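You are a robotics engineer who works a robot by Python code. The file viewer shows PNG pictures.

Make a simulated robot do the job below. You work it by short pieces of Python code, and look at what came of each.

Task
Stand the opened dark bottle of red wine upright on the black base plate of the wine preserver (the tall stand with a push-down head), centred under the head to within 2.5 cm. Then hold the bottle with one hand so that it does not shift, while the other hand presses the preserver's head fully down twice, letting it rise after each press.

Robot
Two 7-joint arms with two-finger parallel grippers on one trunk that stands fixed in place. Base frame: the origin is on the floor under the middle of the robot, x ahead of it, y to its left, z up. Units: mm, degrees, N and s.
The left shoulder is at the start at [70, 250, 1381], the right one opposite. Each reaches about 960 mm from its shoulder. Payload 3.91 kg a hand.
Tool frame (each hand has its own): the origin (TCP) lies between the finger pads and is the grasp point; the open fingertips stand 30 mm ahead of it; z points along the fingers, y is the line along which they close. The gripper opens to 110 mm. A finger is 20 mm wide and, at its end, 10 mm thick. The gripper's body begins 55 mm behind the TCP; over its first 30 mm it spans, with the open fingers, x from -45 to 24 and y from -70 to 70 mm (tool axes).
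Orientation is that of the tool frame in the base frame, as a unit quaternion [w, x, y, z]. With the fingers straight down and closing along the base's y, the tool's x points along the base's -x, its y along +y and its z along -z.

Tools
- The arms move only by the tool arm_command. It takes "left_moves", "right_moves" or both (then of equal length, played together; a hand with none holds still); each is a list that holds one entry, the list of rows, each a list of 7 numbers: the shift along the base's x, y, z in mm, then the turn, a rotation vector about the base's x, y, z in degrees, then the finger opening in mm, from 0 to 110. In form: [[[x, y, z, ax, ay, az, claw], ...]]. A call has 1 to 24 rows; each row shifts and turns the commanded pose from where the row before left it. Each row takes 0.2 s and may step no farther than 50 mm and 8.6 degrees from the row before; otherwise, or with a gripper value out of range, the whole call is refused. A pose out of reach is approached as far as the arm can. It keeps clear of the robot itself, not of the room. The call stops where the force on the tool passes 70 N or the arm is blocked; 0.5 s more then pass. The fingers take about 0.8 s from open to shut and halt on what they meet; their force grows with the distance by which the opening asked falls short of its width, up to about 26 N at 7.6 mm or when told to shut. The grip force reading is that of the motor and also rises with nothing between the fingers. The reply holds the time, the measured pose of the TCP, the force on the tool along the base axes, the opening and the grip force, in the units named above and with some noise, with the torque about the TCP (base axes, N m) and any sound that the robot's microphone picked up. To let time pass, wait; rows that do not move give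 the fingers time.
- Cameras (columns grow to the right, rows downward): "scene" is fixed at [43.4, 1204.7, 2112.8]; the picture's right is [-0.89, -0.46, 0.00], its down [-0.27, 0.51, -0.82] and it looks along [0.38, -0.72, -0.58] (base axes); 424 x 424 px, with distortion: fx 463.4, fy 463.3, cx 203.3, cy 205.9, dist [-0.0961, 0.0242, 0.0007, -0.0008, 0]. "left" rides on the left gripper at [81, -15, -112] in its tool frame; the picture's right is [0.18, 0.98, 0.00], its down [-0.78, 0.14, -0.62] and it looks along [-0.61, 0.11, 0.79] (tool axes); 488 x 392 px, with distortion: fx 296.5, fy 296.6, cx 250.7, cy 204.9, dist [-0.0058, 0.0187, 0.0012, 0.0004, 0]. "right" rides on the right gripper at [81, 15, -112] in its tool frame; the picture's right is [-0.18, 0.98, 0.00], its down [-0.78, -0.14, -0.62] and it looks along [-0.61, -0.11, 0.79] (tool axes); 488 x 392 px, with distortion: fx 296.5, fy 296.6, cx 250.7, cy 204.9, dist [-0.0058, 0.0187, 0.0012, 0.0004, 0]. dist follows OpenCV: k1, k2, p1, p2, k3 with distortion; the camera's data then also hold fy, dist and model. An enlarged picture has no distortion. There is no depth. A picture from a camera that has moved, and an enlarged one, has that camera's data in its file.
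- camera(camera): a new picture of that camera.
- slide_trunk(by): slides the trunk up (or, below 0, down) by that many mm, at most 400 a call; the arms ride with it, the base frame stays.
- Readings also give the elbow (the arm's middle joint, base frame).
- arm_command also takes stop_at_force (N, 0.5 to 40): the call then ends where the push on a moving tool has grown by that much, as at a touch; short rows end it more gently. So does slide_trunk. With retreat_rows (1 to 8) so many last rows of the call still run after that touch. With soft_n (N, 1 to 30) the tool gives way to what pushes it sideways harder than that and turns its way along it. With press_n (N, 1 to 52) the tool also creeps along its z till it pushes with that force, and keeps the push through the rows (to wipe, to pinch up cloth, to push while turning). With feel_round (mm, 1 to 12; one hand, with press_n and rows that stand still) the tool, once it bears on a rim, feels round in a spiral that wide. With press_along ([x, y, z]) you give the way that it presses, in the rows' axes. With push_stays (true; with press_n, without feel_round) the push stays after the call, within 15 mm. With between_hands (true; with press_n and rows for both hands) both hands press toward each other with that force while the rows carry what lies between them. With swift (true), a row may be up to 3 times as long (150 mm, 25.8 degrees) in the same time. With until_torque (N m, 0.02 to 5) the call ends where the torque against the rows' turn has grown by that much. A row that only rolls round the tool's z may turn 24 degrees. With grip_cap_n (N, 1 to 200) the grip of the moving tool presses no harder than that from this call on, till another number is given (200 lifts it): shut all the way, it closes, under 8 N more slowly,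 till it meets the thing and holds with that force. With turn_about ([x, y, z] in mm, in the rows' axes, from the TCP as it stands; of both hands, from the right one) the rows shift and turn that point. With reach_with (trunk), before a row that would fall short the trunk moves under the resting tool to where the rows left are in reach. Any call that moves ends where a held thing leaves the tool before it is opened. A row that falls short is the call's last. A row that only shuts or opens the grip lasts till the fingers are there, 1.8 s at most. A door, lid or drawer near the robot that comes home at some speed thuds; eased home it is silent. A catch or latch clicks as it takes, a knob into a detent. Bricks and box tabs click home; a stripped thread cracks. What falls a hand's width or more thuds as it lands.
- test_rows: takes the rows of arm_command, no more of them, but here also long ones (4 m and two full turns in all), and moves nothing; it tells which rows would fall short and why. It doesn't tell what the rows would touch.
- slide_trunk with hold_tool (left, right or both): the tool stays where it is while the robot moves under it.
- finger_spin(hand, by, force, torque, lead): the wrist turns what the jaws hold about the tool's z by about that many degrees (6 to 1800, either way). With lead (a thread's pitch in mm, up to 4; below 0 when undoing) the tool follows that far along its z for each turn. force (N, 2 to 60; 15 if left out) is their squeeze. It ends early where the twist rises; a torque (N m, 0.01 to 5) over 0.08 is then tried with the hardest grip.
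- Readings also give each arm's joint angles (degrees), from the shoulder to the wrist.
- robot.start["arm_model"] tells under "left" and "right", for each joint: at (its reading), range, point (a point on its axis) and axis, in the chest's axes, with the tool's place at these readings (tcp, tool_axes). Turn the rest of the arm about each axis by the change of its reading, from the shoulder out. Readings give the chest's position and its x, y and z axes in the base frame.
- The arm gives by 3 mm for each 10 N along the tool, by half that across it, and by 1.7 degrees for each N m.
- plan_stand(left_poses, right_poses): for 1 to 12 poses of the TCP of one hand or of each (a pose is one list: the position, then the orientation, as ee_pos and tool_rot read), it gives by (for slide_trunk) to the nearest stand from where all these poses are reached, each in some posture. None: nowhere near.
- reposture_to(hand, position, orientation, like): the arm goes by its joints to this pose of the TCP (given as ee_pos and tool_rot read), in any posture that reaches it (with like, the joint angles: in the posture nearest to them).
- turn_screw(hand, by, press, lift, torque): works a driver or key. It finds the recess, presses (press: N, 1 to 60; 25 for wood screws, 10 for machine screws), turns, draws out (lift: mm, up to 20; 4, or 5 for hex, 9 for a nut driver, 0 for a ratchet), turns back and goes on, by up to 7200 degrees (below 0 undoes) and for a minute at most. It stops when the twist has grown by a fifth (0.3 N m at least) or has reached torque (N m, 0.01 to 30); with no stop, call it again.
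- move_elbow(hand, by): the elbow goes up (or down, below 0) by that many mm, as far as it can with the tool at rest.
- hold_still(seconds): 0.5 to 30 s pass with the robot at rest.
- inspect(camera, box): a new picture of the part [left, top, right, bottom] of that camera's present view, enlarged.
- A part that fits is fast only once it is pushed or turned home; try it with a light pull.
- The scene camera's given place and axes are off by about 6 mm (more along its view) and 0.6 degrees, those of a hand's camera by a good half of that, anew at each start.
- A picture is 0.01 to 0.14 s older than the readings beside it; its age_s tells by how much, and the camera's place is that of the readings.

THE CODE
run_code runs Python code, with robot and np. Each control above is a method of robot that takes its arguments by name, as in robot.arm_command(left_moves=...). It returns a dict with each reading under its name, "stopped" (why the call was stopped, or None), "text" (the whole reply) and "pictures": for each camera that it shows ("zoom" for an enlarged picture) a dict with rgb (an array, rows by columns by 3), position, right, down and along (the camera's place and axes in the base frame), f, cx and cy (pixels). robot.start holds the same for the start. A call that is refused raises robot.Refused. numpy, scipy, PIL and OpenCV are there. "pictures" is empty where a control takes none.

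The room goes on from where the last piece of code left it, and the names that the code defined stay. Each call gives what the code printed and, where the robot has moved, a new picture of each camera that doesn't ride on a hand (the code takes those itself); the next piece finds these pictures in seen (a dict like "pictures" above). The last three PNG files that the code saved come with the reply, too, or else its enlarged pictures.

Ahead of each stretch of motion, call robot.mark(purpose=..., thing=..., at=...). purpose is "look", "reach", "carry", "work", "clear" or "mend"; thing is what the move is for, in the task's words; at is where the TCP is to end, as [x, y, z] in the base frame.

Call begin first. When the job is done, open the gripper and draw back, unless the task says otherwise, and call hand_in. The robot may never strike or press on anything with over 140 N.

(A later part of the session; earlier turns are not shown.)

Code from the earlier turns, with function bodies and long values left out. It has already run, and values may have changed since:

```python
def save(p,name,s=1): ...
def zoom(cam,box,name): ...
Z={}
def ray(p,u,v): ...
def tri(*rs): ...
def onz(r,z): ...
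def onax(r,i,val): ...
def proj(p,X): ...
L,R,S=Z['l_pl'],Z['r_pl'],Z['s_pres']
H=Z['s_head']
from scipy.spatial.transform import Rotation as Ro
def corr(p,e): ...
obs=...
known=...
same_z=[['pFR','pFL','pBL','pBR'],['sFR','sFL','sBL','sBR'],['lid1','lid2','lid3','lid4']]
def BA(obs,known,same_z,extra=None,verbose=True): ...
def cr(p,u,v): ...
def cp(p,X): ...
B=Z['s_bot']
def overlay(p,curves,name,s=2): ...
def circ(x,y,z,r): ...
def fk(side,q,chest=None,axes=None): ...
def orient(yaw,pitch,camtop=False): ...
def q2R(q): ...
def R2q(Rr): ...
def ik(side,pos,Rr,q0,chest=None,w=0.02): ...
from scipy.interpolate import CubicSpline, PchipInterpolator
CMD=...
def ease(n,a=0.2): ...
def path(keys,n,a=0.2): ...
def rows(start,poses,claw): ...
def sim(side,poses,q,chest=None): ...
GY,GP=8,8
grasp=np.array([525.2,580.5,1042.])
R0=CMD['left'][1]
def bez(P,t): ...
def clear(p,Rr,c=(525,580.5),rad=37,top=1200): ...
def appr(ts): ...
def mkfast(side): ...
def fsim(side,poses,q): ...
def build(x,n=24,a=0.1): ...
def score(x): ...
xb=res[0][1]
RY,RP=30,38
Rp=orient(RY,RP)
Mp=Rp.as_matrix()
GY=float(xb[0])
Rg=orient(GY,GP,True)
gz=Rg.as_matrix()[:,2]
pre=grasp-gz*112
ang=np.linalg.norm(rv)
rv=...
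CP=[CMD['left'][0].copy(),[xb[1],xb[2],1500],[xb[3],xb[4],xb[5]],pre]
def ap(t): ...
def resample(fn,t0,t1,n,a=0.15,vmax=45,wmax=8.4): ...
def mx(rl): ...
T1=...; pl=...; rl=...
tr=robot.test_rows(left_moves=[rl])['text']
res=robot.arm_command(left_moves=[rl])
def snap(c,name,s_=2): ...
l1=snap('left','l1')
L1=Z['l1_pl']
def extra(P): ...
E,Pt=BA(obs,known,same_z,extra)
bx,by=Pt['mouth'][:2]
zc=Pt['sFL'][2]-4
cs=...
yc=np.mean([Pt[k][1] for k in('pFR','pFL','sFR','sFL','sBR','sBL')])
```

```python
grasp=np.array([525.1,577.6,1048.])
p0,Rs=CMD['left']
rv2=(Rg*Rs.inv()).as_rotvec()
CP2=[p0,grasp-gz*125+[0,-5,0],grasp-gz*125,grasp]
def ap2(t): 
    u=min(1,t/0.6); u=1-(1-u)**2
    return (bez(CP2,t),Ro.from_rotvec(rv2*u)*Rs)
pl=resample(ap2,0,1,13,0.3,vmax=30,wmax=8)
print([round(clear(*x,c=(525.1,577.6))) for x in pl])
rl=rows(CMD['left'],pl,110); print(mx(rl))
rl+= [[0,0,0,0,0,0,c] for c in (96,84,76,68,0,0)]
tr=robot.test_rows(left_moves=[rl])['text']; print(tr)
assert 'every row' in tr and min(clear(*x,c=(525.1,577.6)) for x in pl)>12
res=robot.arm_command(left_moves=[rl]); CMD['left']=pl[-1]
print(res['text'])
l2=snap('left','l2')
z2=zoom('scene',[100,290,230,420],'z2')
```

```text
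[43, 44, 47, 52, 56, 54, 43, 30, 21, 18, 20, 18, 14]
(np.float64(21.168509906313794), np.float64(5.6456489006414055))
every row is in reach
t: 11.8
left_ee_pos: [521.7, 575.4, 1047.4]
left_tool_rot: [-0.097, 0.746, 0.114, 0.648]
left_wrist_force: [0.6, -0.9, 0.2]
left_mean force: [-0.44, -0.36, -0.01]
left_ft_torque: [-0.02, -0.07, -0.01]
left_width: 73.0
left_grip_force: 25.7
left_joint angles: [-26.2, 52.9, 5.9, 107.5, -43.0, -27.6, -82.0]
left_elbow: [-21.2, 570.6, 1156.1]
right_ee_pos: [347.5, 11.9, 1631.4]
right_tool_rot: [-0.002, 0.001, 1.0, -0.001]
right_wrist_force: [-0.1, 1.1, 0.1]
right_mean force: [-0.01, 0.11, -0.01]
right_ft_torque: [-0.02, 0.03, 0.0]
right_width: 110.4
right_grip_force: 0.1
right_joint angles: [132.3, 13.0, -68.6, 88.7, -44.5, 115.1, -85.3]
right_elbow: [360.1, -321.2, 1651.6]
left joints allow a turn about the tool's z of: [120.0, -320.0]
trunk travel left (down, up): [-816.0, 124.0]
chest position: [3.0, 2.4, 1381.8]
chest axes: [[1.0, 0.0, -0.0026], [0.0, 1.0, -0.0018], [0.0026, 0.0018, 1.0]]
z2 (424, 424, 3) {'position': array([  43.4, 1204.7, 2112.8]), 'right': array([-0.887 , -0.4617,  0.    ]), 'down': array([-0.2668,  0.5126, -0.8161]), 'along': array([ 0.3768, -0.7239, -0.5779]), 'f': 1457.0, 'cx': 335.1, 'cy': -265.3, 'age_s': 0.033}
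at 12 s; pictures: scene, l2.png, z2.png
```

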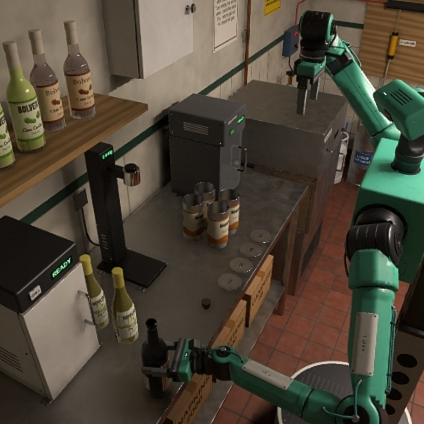

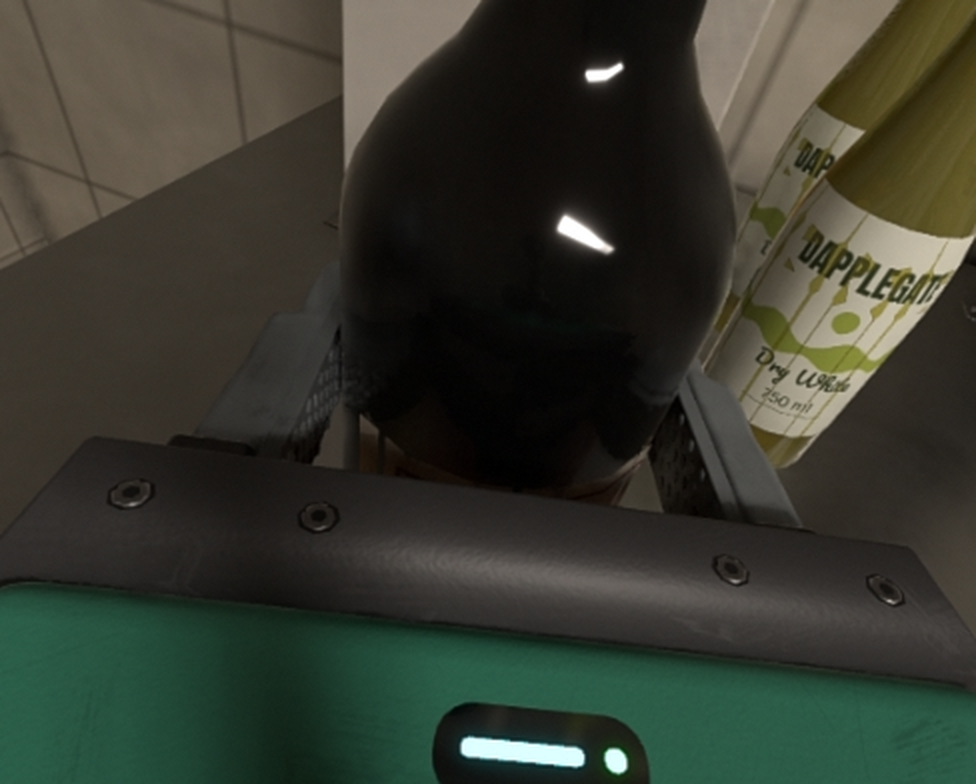

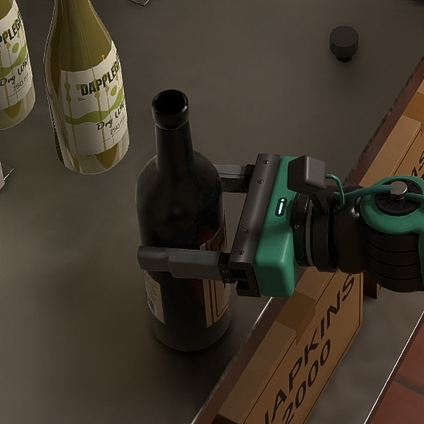

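```python
cap=np.array([846.4,181.4,1358.1])
FY=-15
place=np.array([844.5,181.8,1075.])
p0=CMD['left'][0].copy()
def sm(u): u=np.clip(u,0,1); return u*u*(3-2*u)
K=np.array([p0,p0+[1,-5,32],p0+[8,-60,56],[570,375,1106],[660,250,1106],[765,198,1098],place])
d=np.r_[0,np.cumsum(np.linalg.norm(np.diff(K,axis=0),axis=1))]; fK=PchipInterpolator(d/d[-1],K)
def cy_(t): return (fK(t),orient(GY+(FY-GY)*sm(t/0.9),GP,True))
pl=resample(cy_,0,1,24,0.25)
rl=rows(CMD['left'],pl,0); print(mx(rl))
print('white gap',[round(min(clear(*x,c=(715,460),rad=39),np.hypot(x[0][0]-715,x[0][1]-460)-76)) for x in pl])
wait=np.array([705,100,1422.])
pr=path([[*CMD['right'][0],0,90],[*wait,RY,RP]],24,0.25)
rr=rows(CMD['right'],pr,np.maximum(0,110-np.arange(1,25)*10)); print(mx(rr))
tr=robot.test_rows(left_moves=[rl],right_moves=[rr])['text']; print(tr)
assert 'every row' in tr
robot.mark(purpose='carry',thing='opened dark bottle of red wine',at=[844.5,181.8,1061.])
res=robot.arm_command(left_moves=[rl],right_moves=[rr]); CMD['left']=pl[-1]; CMD['right']=pr[-1]
print(res['text'])
r3=snap('right','r3'); l3=snap('left','l3')
z3=zoom('scene',[60,125,230,300],'z3'); z3['cam']='scene'; overlay(z3,[],'z3.png')
```

```text
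(np.float64(31.348314608721214), np.float64(2.86277026650128))
white gap [116, 115, 113, 106, 99, 95, 97, 91, 89, 82, 74, 73, 80, 93, 110, 123, 127, 131, 134, 140, 146, 152, 156, 158]
(np.float64(22.13220343150386), np.float64(3.1321003521234356))
every row is in reach
t: 17.7
left_ee_pos: [843.8, 179.8, 1076.8]
left_tool_rot: [0.087, 0.748, -0.1, 0.651]
left_wrist_force: [-0.1, 0.1, -8.1]
left_ft_torque: [0.0, 0.05, 0.04]
left_width: 73.0
left_grip_force: 25.8
left_joint angles: [42.7, 24.8, -47.7, 71.9, -15.9, -17.2, -118.1]
left_elbow: [329.7, 407.2, 1117.0]
right_ee_pos: [704.0, 95.9, 1422.5]
right_tool_rot: [0.424, -0.233, 0.868, 0.113]
right_wrist_force: [-1.4, 0.3, -0.6]
right_ft_torque: [0.02, 0.02, 0.0]
right_width: 0.0
right_grip_force: 20.4
right_joint angles: [113.4, 13.7, -97.2, 86.8, -108.1, 53.8, -124.5]
right_elbow: [432.5, -326.2, 1536.9]
left joints allow a turn about the tool's z of: [150.0, -200.0]
right joints allow a turn about the tool's z of: [340.0, -50.0]
trunk travel left (down, up): [-816.0, 124.0]
chest position: [7.5, 2.7, 1380.4]
chest axes: [[1.0, 0.0, -0.0054], [0.0, 1.0, -0.0008], [0.0054, 0.0008, 1.0]]
z3 (424, 424, 3) {'position': array([  43.4, 1204.7, 2112.8]), 'right': array([-0.887 , -0.4617,  0.    ]), 'down': array([-0.2668,  0.5126, -0.8161]), 'along': array([ 0.3768, -0.7239, -0.5779]), 'f': 1109.1, 'cx': 353.4, 'cy': 195.9, 'age_s': 0.045}
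at 18 s; pictures: scene, r3.png, l3.png, z3.png
```

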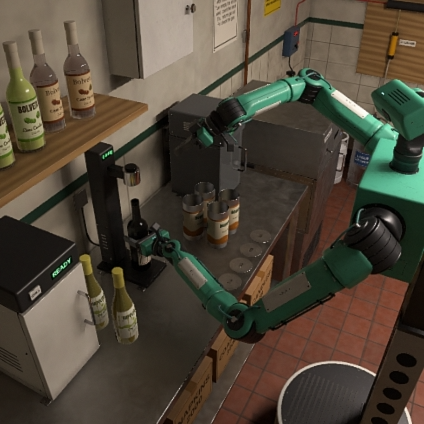

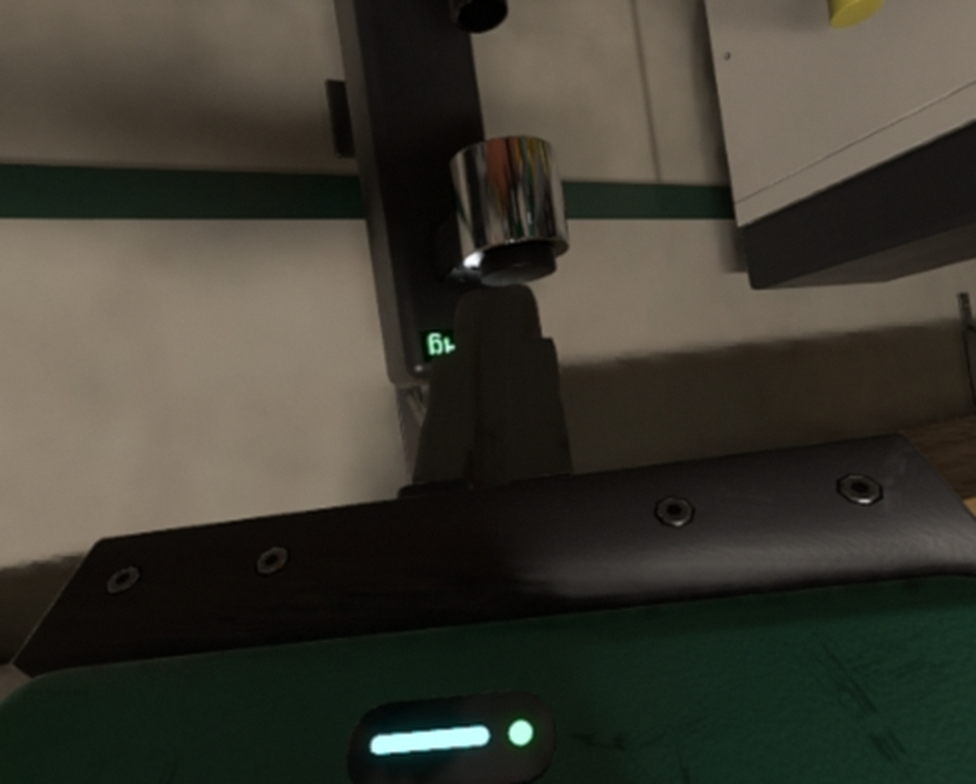

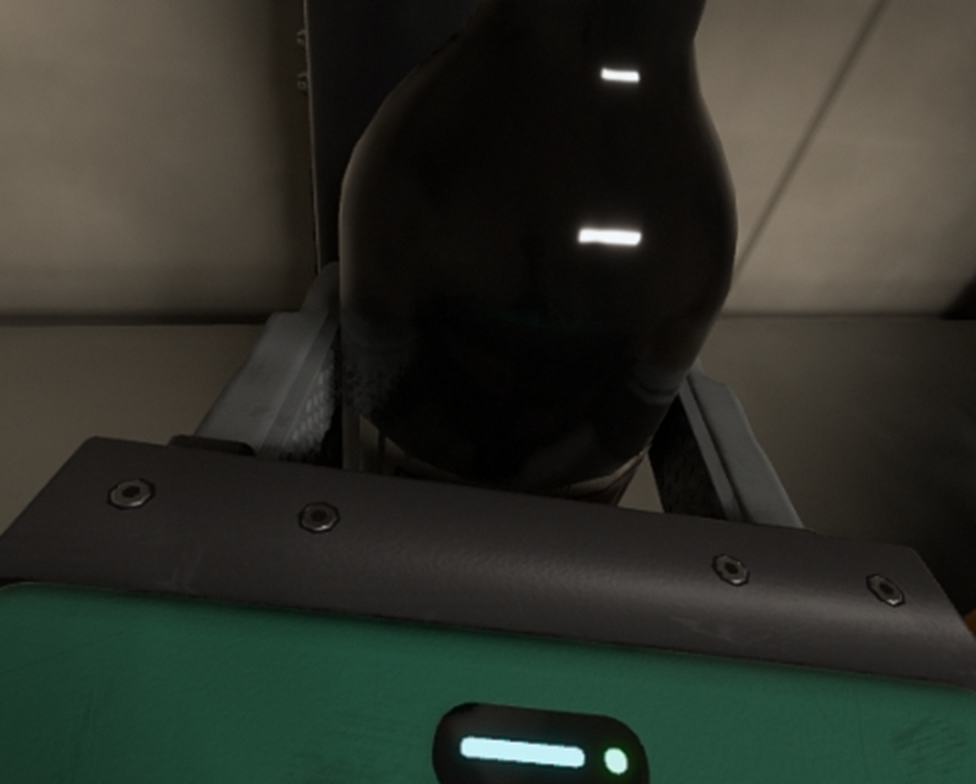

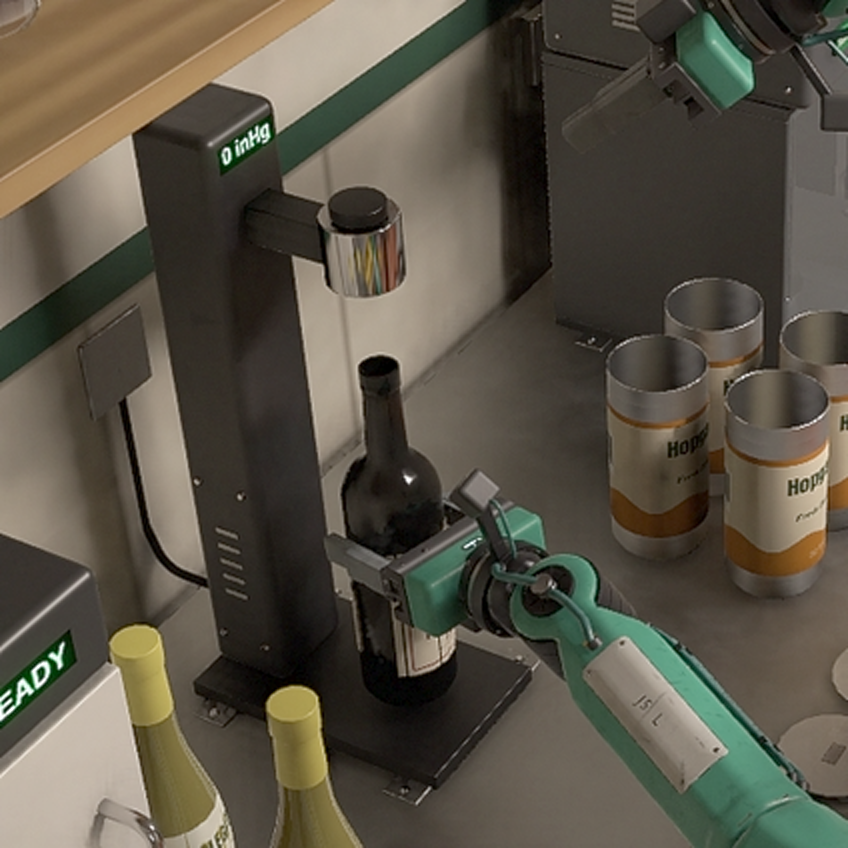

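```python
zr=zoom('right',[170,0,330,160],'zr'); zr['cam']='right'
m=tri(cr(z3,378.5/2,366/2),cr(r3,483/2,14/2)); c_=tri(cr(H,287,181),cr(r3,519/2,270/2)); print('mouth',m,'cap',c_)
m=m[0];c_=c_[0]
cs=[circ(*m,14.5),circ(*c_,19.7),circ(c_[0],c_[1],c_[2]-9,27),circ(c_[0],c_[1],c_[2]-58,27)]
overlay(zr,cs,'zr.png')
overlay(z3,cs+[circ(m[0],m[1],m[2]-290,37),circ(c_[0],c_[1],919,37)],'z3.png')
print('shelf edge',[onax(cr(r3,u/2,v/2),0,870) for u,v in[(905,430),(975,415),(950,505),(975,498)]])
print(q2R(res['left_tool_rot']).as_matrix().round(3), CMD['left'][1].as_matrix().round(3))
```

```text
zr (392, 488, 3) {'position': array([ 575.4,   40.4, 1427.8]), 'right': array([-0.3983,  0.9066,  0.1392]), 'down': array([ 0.0618, -0.1249,  0.9902]), 'along': array([ 0.9152,  0.403 , -0.0062]), 'f': 725.4, 'cx': 245.7, 'cy': 501.5, 'age_s': 0.047}
mouth (array([ 843.8,  180.7, 1227.3]), [0.2, 0.2]) cap (array([ 846.5,  181.3, 1358. ]), [0.0, 0.0])
shelf edge [array([ 870. ,  499. , 1485.2]), array([ 870. ,  587.9, 1485.5]), array([ 870. ,  538.3, 1550. ]), array([ 870. ,  570.8, 1550.6])]
[[ 0.133 -0.263  0.956]
 [-0.036 -0.965 -0.26 ]
 [ 0.99  -0.    -0.138]] [[ 0.134 -0.259  0.957]
 [-0.036 -0.966 -0.256]
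 [ 0.99  -0.    -0.139]]
at 18 s; pictures: zr.png, z3.png
```

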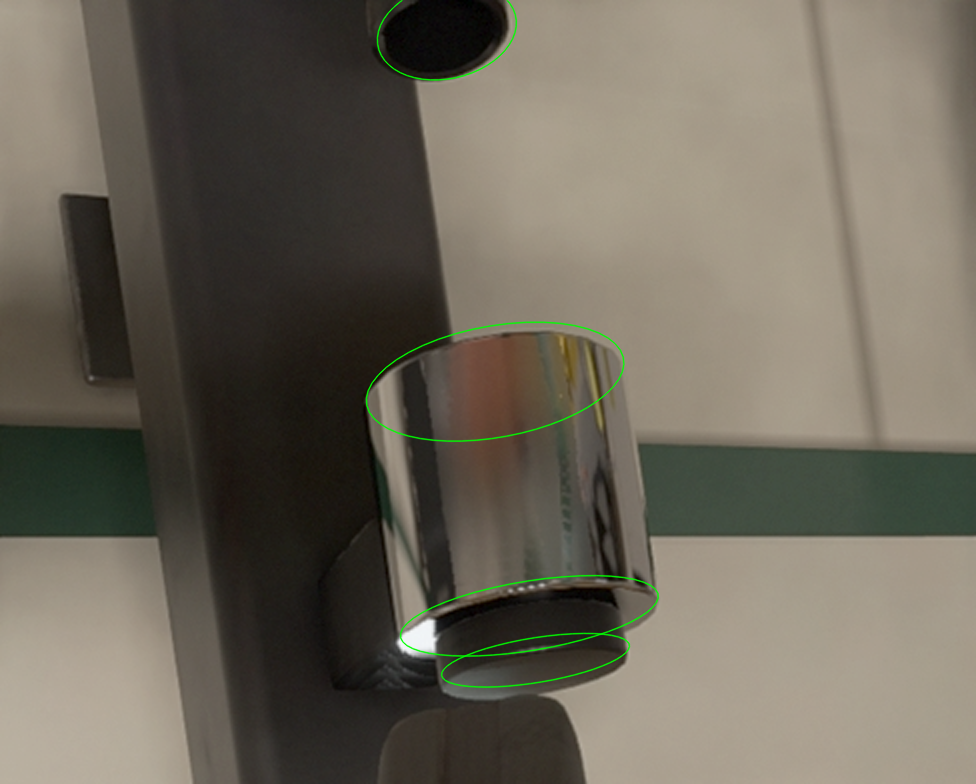

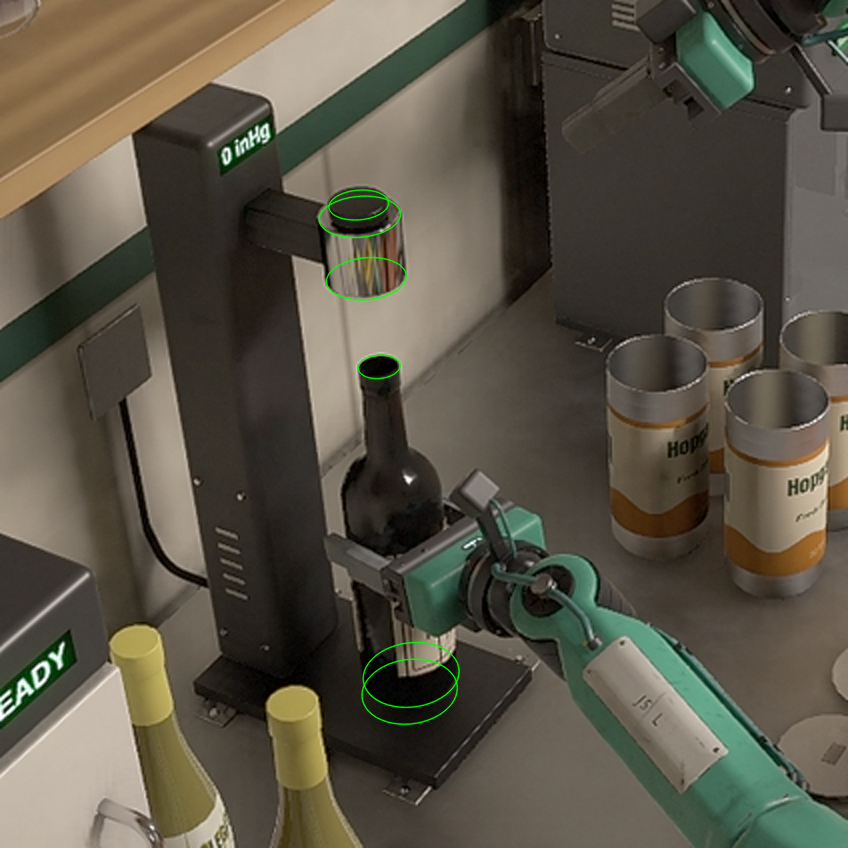

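```python
rl=[[0.5,0.4,-4,0,0,0,0]]*3+[[0,0,-1.5,0,0,0,0]]*2+[[0,0,-0.8,0,0,0,0]]*10
res=robot.arm_command(left_moves=[rl],stop_at_force=5)
print(res['text'])
```

```text
t: 19.6
left_ee_pos: [846.0, 180.9, 1063.7]
left_tool_rot: [0.089, 0.748, -0.101, 0.65]
left_wrist_force: [1.4, -0.2, -4.9]
left_ft_torque: [-0.05, 0.04, 0.0]
left_width: 73.0
left_grip_force: 26.2
left_joint angles: [41.6, 23.6, -46.3, 69.6, -18.1, -15.1, -117.5]
left_elbow: [329.2, 395.4, 1113.1]
right_ee_pos: [704.2, 96.2, 1422.1]
right_tool_rot: [0.424, -0.233, 0.868, 0.113]
right_wrist_force: [0.4, 1.0, -1.1]
right_ft_torque: [0.02, 0.04, 0.02]
right_width: 0.0
right_grip_force: 20.7
right_joint angles: [113.3, 13.6, -97.2, 86.7, -108.1, 53.8, -124.6]
right_elbow: [432.5, -326.2, 1536.9]
left joints allow a turn about the tool's z of: [150.0, -210.0]
trunk travel left (down, up): [-816.0, 124.0]
chest position: [7.3, 2.8, 1380.3]
chest axes: [[1.0, 0.0, -0.0052], [0.0, 1.0, -0.0009], [0.0052, 0.0009, 1.0]]
stopped in row 7 (left hand): the force on the tool changed by as much as was asked; the commanded pose now lies on the row's line, as far along as the tool got
at 20 s; pictures: scene
```

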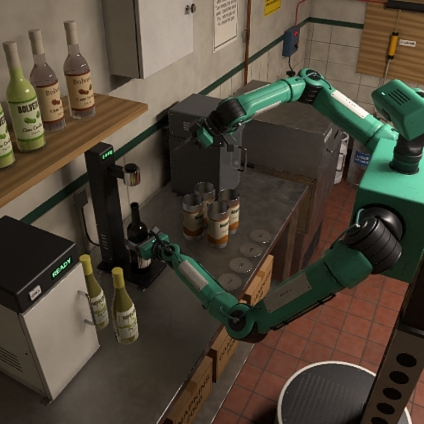

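```python
res=robot.arm_command(left_moves=[[[0,0,-0.7,0,0,0,0]]*2+[[0,0,0,0,0,0,0]]*2])
print(res['text'])
z4=zoom('scene',[60,125,230,300],'z4'); z4['cam']='scene'
overlay(z4,[circ(846.5,181.3,919,37),circ(846.5,181.3,1211,14.5)],'z4.png')
```

```text
t: 20.5
left_ee_pos: [845.9, 180.9, 1063.7]
left_tool_rot: [0.089, 0.748, -0.101, 0.65]
left_wrist_force: [0.8, 0.5, -2.3]
left_mean force: [0.24, 0.15, -2.89]
left_ft_torque: [-0.05, 0.07, -0.02]
left_width: 73.0
left_grip_force: 26.1
left_joint angles: [41.6, 23.5, -46.2, 69.5, -18.2, -15.1, -117.5]
left_elbow: [328.3, 396.2, 1114.0]
right_ee_pos: [703.9, 96.1, 1422.4]
right_tool_rot: [0.424, -0.233, 0.868, 0.113]
right_wrist_force: [-0.2, -0.6, 0.0]
right_mean force: [0.27, 0.21, 0.18]
right_ft_torque: [0.0, -0.03, 0.01]
right_width: 0.0
right_grip_force: 20.4
right_joint angles: [113.3, 13.6, -97.2, 86.7, -108.1, 53.8, -124.6]
right_elbow: [432.5, -326.2, 1536.9]
left joints allow a turn about the tool's z of: [150.0, -210.0]
trunk travel left (down, up): [-816.0, 124.0]
chest position: [6.5, 0.9, 1380.7]
chest axes: [[1.0, 0.0, -0.0049], [0.0, 1.0, -0.0008], [0.0049, 0.0008, 1.0]]
z4 (424, 424, 3) {'position': array([  43.4, 1204.7, 2112.8]), 'right': array([-0.887 , -0.4617,  0.    ]), 'down': array([-0.2668,  0.5126, -0.8161]), 'along': array([ 0.3768, -0.7239, -0.5779]), 'f': 1109.1, 'cx': 353.4, 'cy': 195.9, 'age_s': 0.025}
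at 21 s; pictures: scene, z4.png
```

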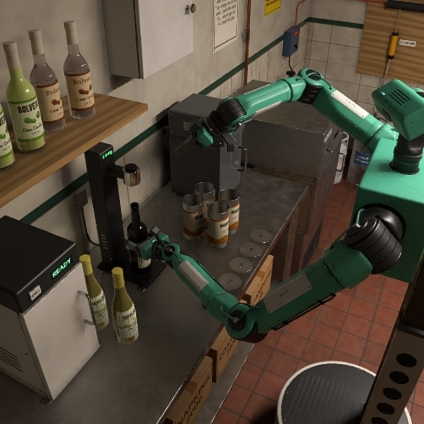

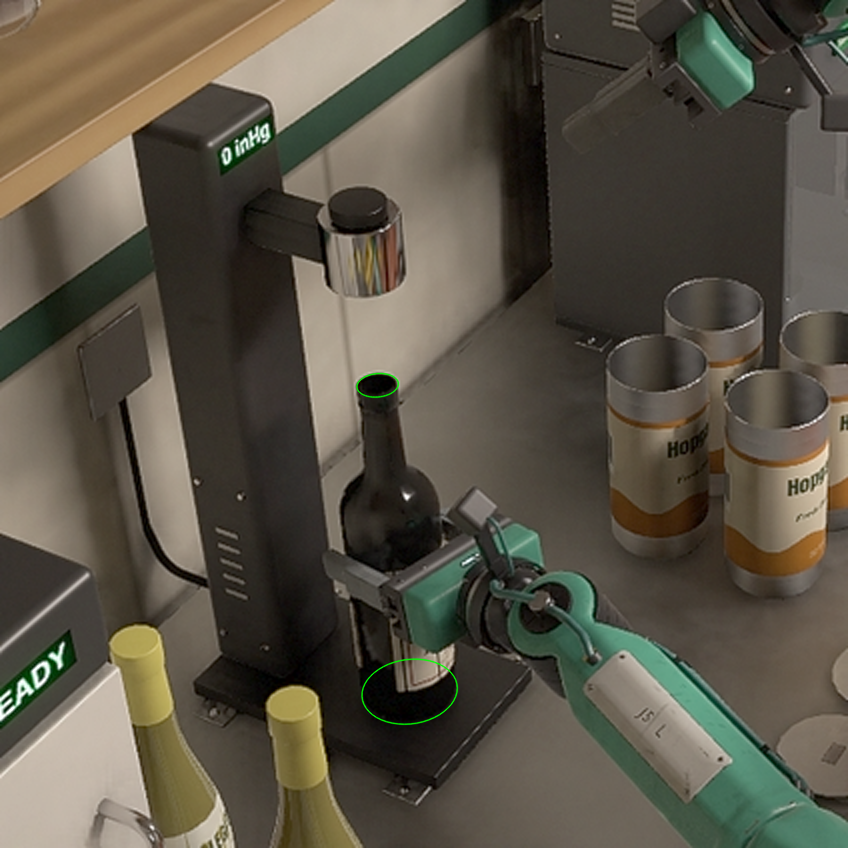

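```python
cap=np.array([845.5,182.5,1360.])
touch=cap-Mp@np.array([10,0,30.])
hov=touch+[0,0,6]
p0=CMD['right'][0]
pr=resample(lambda t:(bez([p0,hov+[-10,-6,22],hov],t),Rp),0,1,9,0.35)
rr=rows(CMD['right'],pr,0); print(mx(rr))
robot.mark(purpose='reach',thing="preserver's head",at=[float(v) for v in touch])
res=robot.arm_command(left_moves=[[[0,0,-0.3,0,0,0,0]]*9],right_moves=[rr]); CMD['right']=pr[-1]
def brief(res):
    print({k:res[k] for k in res if any(w in k for w in('ee_pos','force','stopped','sound','width')) or k=='t'})
    print([x for x in res['text'].split('\n') if not any(x.startswith(w) for w in('left','right','chest','trunk','t:'))])
brief(res)
assert res['stopped'] is None and np.linalg.norm(np.array(res['right_ee_pos'])-hov)<7
robot.mark(purpose='work',thing="preserver's head",at=[float(v) for v in touch-[0,0,80]])
res=robot.arm_command(right_moves=[[[0,0,-3.7,0,0,0,0]]*24],stop_at_force=28)
print(res['text'])
z5=zoom('scene',[70,130,180,240],'z5'); z5['cam']='scene'; overlay(z5,[],'z5.png')
r5=snap('right','r5')
```

```text
(np.float64(23.388238056463887), np.float64(0.0))
{'stopped': None, 't': 22.7, 'left_ee_pos': [844.6, 180.2, 1062.8], 'left_wrist_force': [1.0, 0.4, 3.6], 'left_width': 73.0, 'left_grip_force': 26.1, 'right_ee_pos': [829.0, 170.6, 1392.8], 'right_wrist_force': [0.1, 0.0, -0.3], 'right_width': 0.0, 'right_grip_force': 20.5}
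[]
t: 27.9
left_ee_pos: [844.5, 180.2, 1062.8]
left_tool_rot: [0.089, 0.747, -0.099, 0.651]
left_wrist_force: [0.2, -0.6, 5.4]
left_ft_torque: [-0.04, 0.07, 0.03]
left_width: 73.0
left_grip_force: 25.9
left_joint angles: [41.5, 23.3, -46.0, 69.3, -18.5, -14.9, -117.4]
left_elbow: [327.1, 395.1, 1110.4]
right_ee_pos: [828.1, 170.1, 1306.8]
right_tool_rot: [0.427, -0.233, 0.866, 0.114]
right_wrist_force: [0.1, 1.1, 6.6]
right_ft_torque: [0.1, -0.08, -0.02]
right_width: 0.0
right_grip_force: 20.0
right_joint angles: [98.6, -4.8, -99.8, 50.9, -106.8, 41.5, -141.1]
right_elbow: [463.5, -197.3, 1437.7]
right joints allow a turn about the tool's z of: [340.0, -30.0]
trunk travel left (down, up): [-816.0, 124.0]
chest position: [4.8, 0.9, 1380.0]
chest axes: [[1.0, 0.0, -0.0036], [0.0, 1.0, -0.0009], [0.0036, 0.0009, 1.0]]
z5 (424, 424, 3) {'position': array([  43.4, 1204.7, 2112.8]), 'right': array([-0.887 , -0.4617,  0.    ]), 'down': array([-0.2668,  0.5126, -0.8161]), 'along': array([ 0.3768, -0.7239, -0.5779]), 'f': 1764.3, 'cx': 512.6, 'cy': 292.6, 'age_s': 0.049}
at 28 s; pictures: scene, z5.png, r5.png
```

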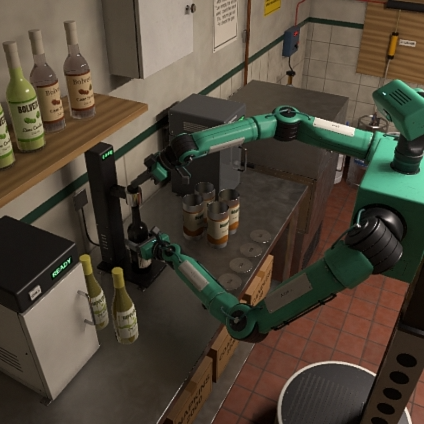

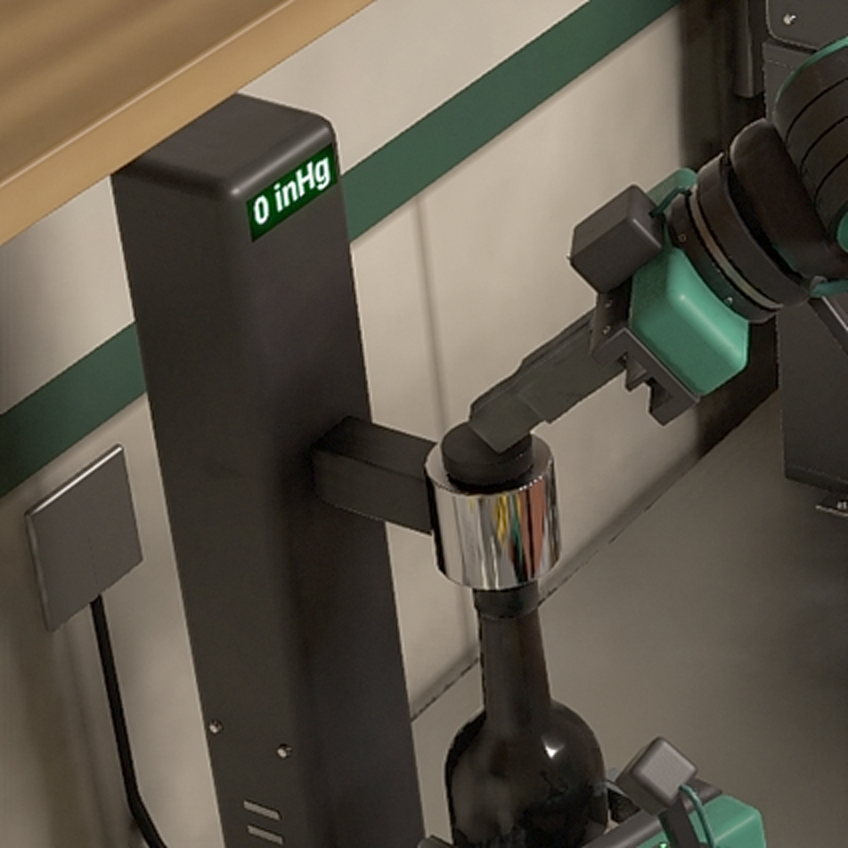

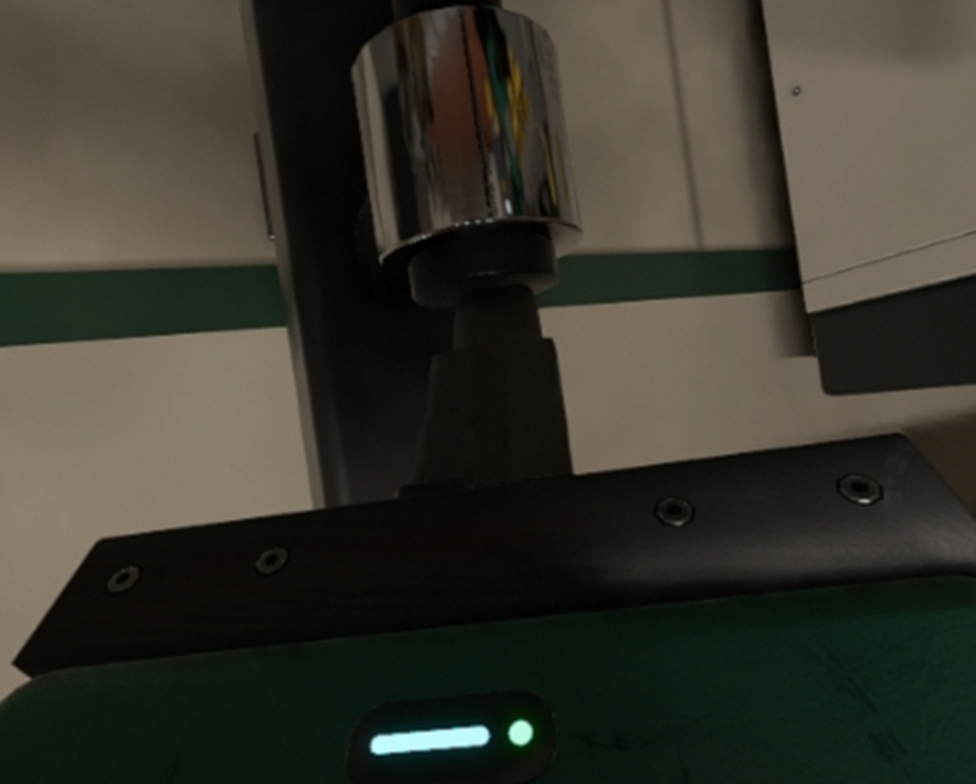

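```python
res=robot.arm_command(right_moves=[[[0,0,-1.6,0,0,0,0]]*24],stop_at_force=10)
print(res['text'])
z6=zoom('scene',[70,130,180,240],'z6'); z6['cam']='scene'; overlay(z6,[],'z6.png')
```

```text
t: 30.8
left_ee_pos: [845.0, 181.1, 1063.8]
left_tool_rot: [0.089, 0.747, -0.1, 0.651]
left_wrist_force: [-0.7, -0.3, 0.5]
left_ft_torque: [0.04, -0.02, 0.04]
left_width: 73.0
left_grip_force: 26.3
left_joint angles: [41.5, 23.2, -45.9, 69.2, -18.7, -14.7, -117.4]
left_elbow: [327.1, 395.1, 1110.4]
right_ee_pos: [828.0, 169.3, 1297.7]
right_tool_rot: [0.43, -0.232, 0.865, 0.115]
right_wrist_force: [-1.7, -1.0, 6.4]
right_ft_torque: [0.06, -0.08, -0.02]
right_width: 0.0
right_grip_force: 20.3
right_joint angles: [98.1, -4.7, -100.3, 51.3, -107.8, 40.7, -140.1]
right_elbow: [463.9, -197.8, 1435.8]
right joints allow a turn about the tool's z of: [340.0, -30.0]
trunk travel left (down, up): [-816.0, 124.0]
chest position: [4.7, 0.7, 1379.9]
chest axes: [[1.0, 0.0, -0.0036], [0.0, 1.0, -0.0008], [0.0036, 0.0008, 1.0]]
stopped in row 12 (right hand): the force on the tool changed by as much as was asked; the commanded pose now lies on the row's line, as far along as the tool got
z6 (424, 424, 3) {'position': array([  43.4, 1204.7, 2112.8]), 'right': array([-0.887 , -0.4617,  0.    ]), 'down': array([-0.2668,  0.5126, -0.8161]), 'along': array([ 0.3768, -0.7239, -0.5779]), 'f': 1764.3, 'cx': 512.6, 'cy': 292.6, 'age_s': 0.019}
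at 31 s; pictures: scene, z6.png
```

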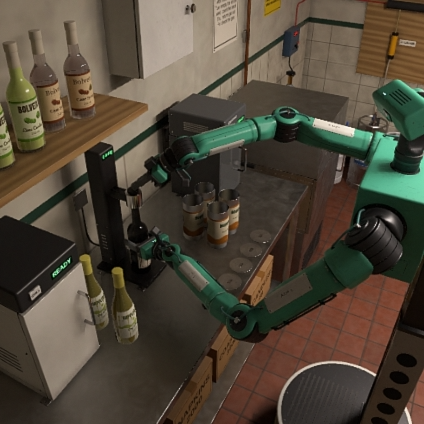

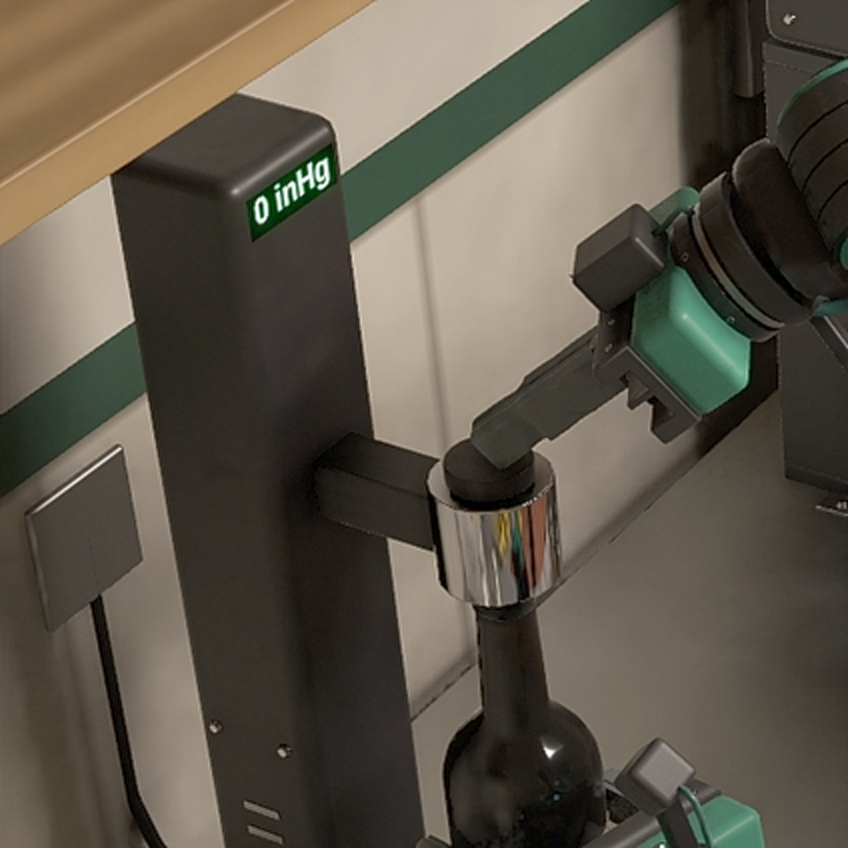

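```python
res=robot.arm_command(right_moves=[[[0,0,-1.4,0,0,0,0]]*6+[[0,0,0,0,0,0,0]]*2],stop_at_force=28)
print(res['text'])
z7=zoom('scene',[70,130,180,240],'z7'); z7['cam']='scene'; overlay(z7,[],'z7.png')
```

```text
t: 32.5
left_ee_pos: [845.1, 181.1, 1063.8]
left_tool_rot: [0.089, 0.747, -0.1, 0.651]
left_wrist_force: [0.8, 0.0, -0.7]
left_mean force: [-0.03, -0.59, -1.82]
left_ft_torque: [0.04, -0.07, 0.06]
left_width: 73.0
left_grip_force: 25.7
left_joint angles: [41.5, 23.1, -45.8, 68.9, -18.7, -14.6, -117.4]
left_elbow: [330.5, 390.9, 1109.9]
right_ee_pos: [827.6, 170.1, 1297.0]
right_tool_rot: [0.434, -0.231, 0.863, 0.115]
right_wrist_force: [1.9, -0.1, 18.9]
right_mean force: [2.41, 0.08, 19.2]
right_ft_torque: [0.16, -0.35, 0.0]
right_width: 0.0
right_grip_force: 20.7
right_joint angles: [97.9, -4.6, -100.6, 51.6, -108.7, 40.0, -139.2]
right_elbow: [465.2, -199.1, 1434.5]
right joints allow a turn about the tool's z of: [340.0, -30.0]
trunk travel left (down, up): [-816.0, 124.0]
chest position: [4.2, 0.2, 1380.4]
chest axes: [[1.0, 0.0, -0.003], [0.0, 1.0, -0.0006], [0.003, 0.0006, 1.0]]
z7 (424, 424, 3) {'position': array([  43.4, 1204.7, 2112.8]), 'right': array([-0.887 , -0.4617,  0.    ]), 'down': array([-0.2668,  0.5126, -0.8161]), 'along': array([ 0.3768, -0.7239, -0.5779]), 'f': 1764.3, 'cx': 512.6, 'cy': 292.6, 'age_s': 0.037}
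at 33 s; pictures: scene, z7.png
```

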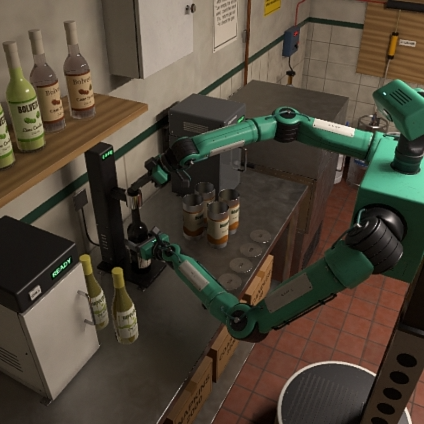

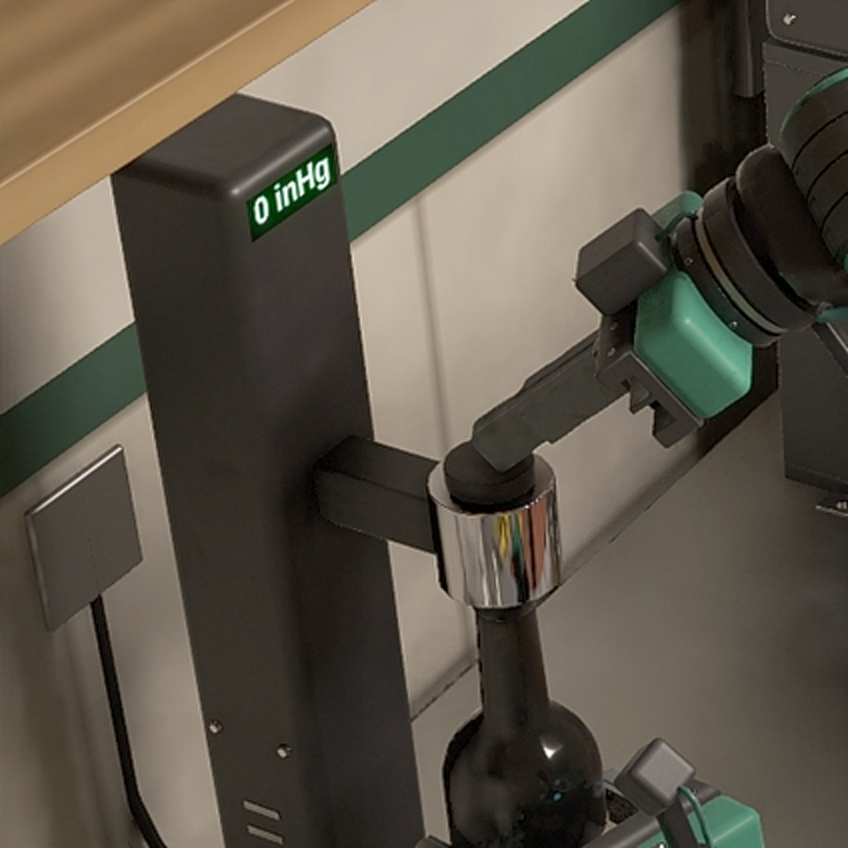

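```python
robot.mark(purpose='work',thing="preserver's head",at=[float(v) for v in hov])
dz=np.diff(np.r_[0,ease(9,0.3)])*105
res=robot.arm_command(right_moves=[[[0,0,float(d),0,0,0,0] for d in dz]])
brief(res)
z8=zoom('scene',[70,130,180,240],'z8'); z8['cam']='scene'; overlay(z8,[circ(846.5,181.3,1359.5,19.7),circ(846.5,181.3,1211,14.5)],'z8.png')
```

```text
{'stopped': None, 't': 34.8, 'left_ee_pos': [845.5, 181.3, 1063.8], 'left_wrist_force': [-0.7, 0.0, 0.0], 'left_width': 73.0, 'left_grip_force': 25.6, 'right_ee_pos': [829.8, 170.4, 1391.7], 'right_wrist_force': [0.3, -0.3, -0.4], 'right_width': 0.0, 'right_grip_force': 20.3}
[]
z8 (424, 424, 3) {'position': array([  43.4, 1204.7, 2112.8]), 'right': array([-0.887 , -0.4617,  0.    ]), 'down': array([-0.2668,  0.5126, -0.8161]), 'along': array([ 0.3768, -0.7239, -0.5779]), 'f': 1764.3, 'cx': 512.6, 'cy': 292.6, 'age_s': 0.023}
at 35 s; pictures: scene, z8.png
```

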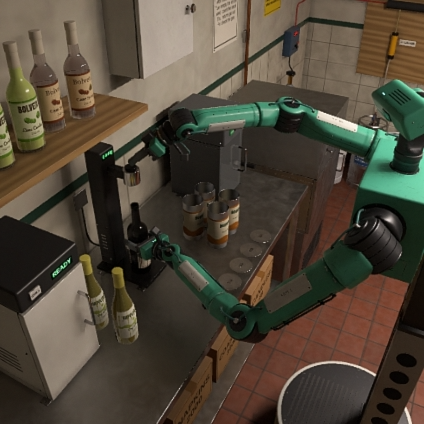

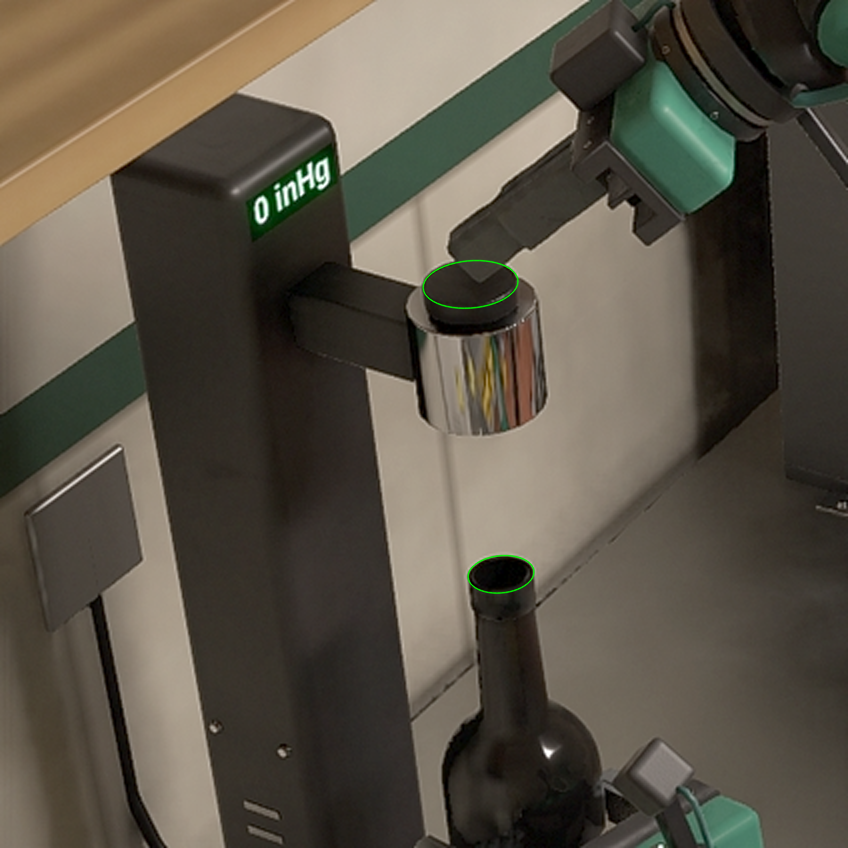

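```python
robot.mark(purpose='work',thing="preserver's head",at=[828.,170.,1297.])
dz=[3,6,10,13,14,14,13,10,7,5,4,3,3,2]; print(sum(dz))
res=robot.arm_command(right_moves=[[[0,0,-float(d),0,0,0,0] for d in dz]+[[0,0,0,0,0,0,0]]*2])
brief(res)
z9=zoom('scene',[70,130,180,240],'z9'); z9['cam']='scene'; overlay(z9,[],'z9.png')
```

```text
107
{'stopped': None, 't': 38.0, 'left_ee_pos': [845.5, 181.4, 1063.8], 'left_wrist_force': [2.2, -0.3, -0.5], 'left_mean force': [2.74, -0.1, -1.3], 'left_width': 73.0, 'left_grip_force': 25.6, 'right_ee_pos': [828.0, 170.0, 1295.2], 'right_wrist_force': [1.7, 0.4, 24.4], 'right_mean force': [1.75, 0.93, 22.82], 'right_width': 0.0, 'right_grip_force': 20.5}
[]
z9 (424, 424, 3) {'position': array([  43.4, 1204.7, 2112.8]), 'right': array([-0.887 , -0.4617,  0.    ]), 'down': array([-0.2668,  0.5126, -0.8161]), 'along': array([ 0.3768, -0.7239, -0.5779]), 'f': 1764.3, 'cx': 512.6, 'cy': 292.6, 'age_s': 0.043}
at 38 s; pictures: scene, z9.png
```

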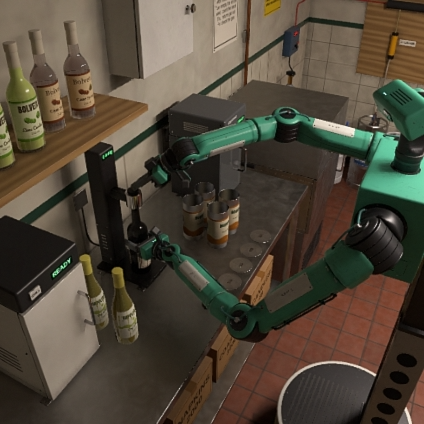

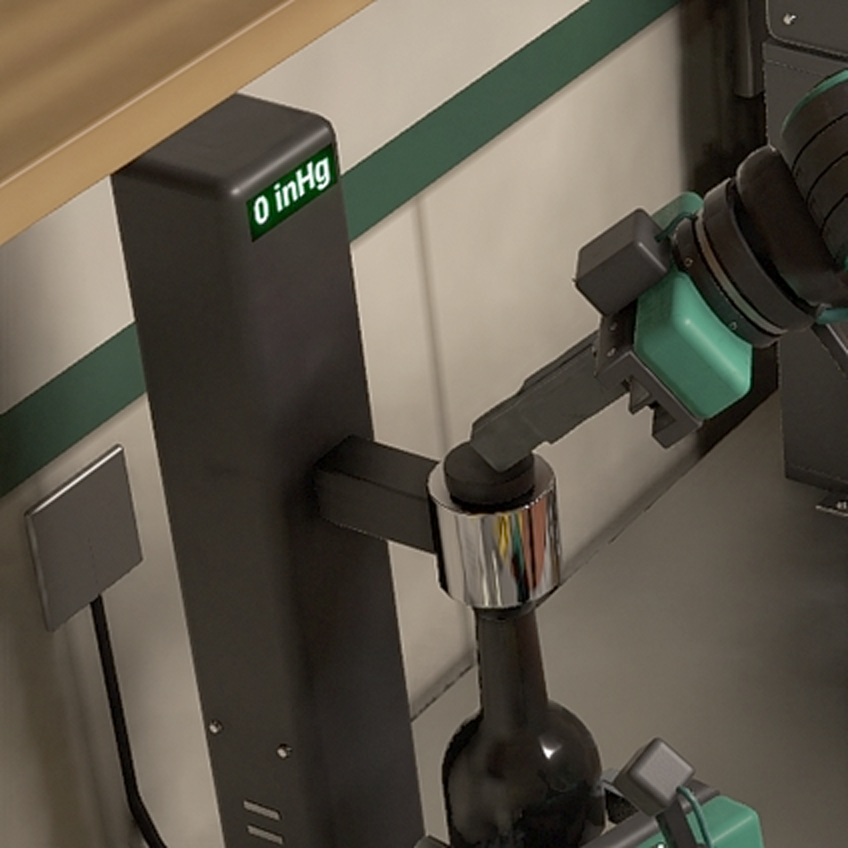

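```python
back=-np.array([np.cos(np.radians(RY)),np.sin(np.radians(RY)),0])
up=[4,10,16,18,18,18,16,13,9,6,4,3,2,1,0]
bk=[0,0,0,0,0,0,0,2,12,24,32,32,26,16,6]
cl=[0]*9+[25,55,85,110,110,110]
rr=[[*map(float,back*b+[0,0,u]),0,0,0,c] for u,b,c in zip(up,bk,cl)]
end=np.array([829.8,170.4,1285])+np.array(rr)[:,:3].sum(0)
tr=robot.test_rows(right_moves=[rr])['text']; print(tr,end)
assert 'every row' in tr
robot.mark(purpose='clear',thing="preserver's head",at=[float(v) for v in end])
res=robot.arm_command(right_moves=[rr]); brief(res)
z10=zoom('scene',[60,125,230,300],'z10'); z10['cam']='scene'; overlay(z10,[circ(846.5,181.3,1359.5,19.7),circ(846.5,181.3,1211,14.5)],'z10.png')
```

```text
every row is in reach [ 699.89618943   95.4        1423.        ]
{'stopped': None, 't': 42.0, 'left_ee_pos': [844.8, 180.3, 1063.3], 'left_wrist_force': [0.4, -0.4, 0.9], 'left_width': 73.0, 'left_grip_force': 25.7, 'right_ee_pos': [699.5, 95.5, 1422.8], 'right_wrist_force': [0.9, 0.6, -0.1], 'right_width': 109.8, 'right_grip_force': 0.1}
[]
z10 (424, 424, 3) {'position': array([  43.4, 1204.7, 2112.8]), 'right': array([-0.887 , -0.4617,  0.    ]), 'down': array([-0.2668,  0.5126, -0.8161]), 'along': array([ 0.3768, -0.7239, -0.5779]), 'f': 1109.1, 'cx': 353.4, 'cy': 195.9, 'age_s': 0.047}
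at 42 s; pictures: scene, z10.png
```

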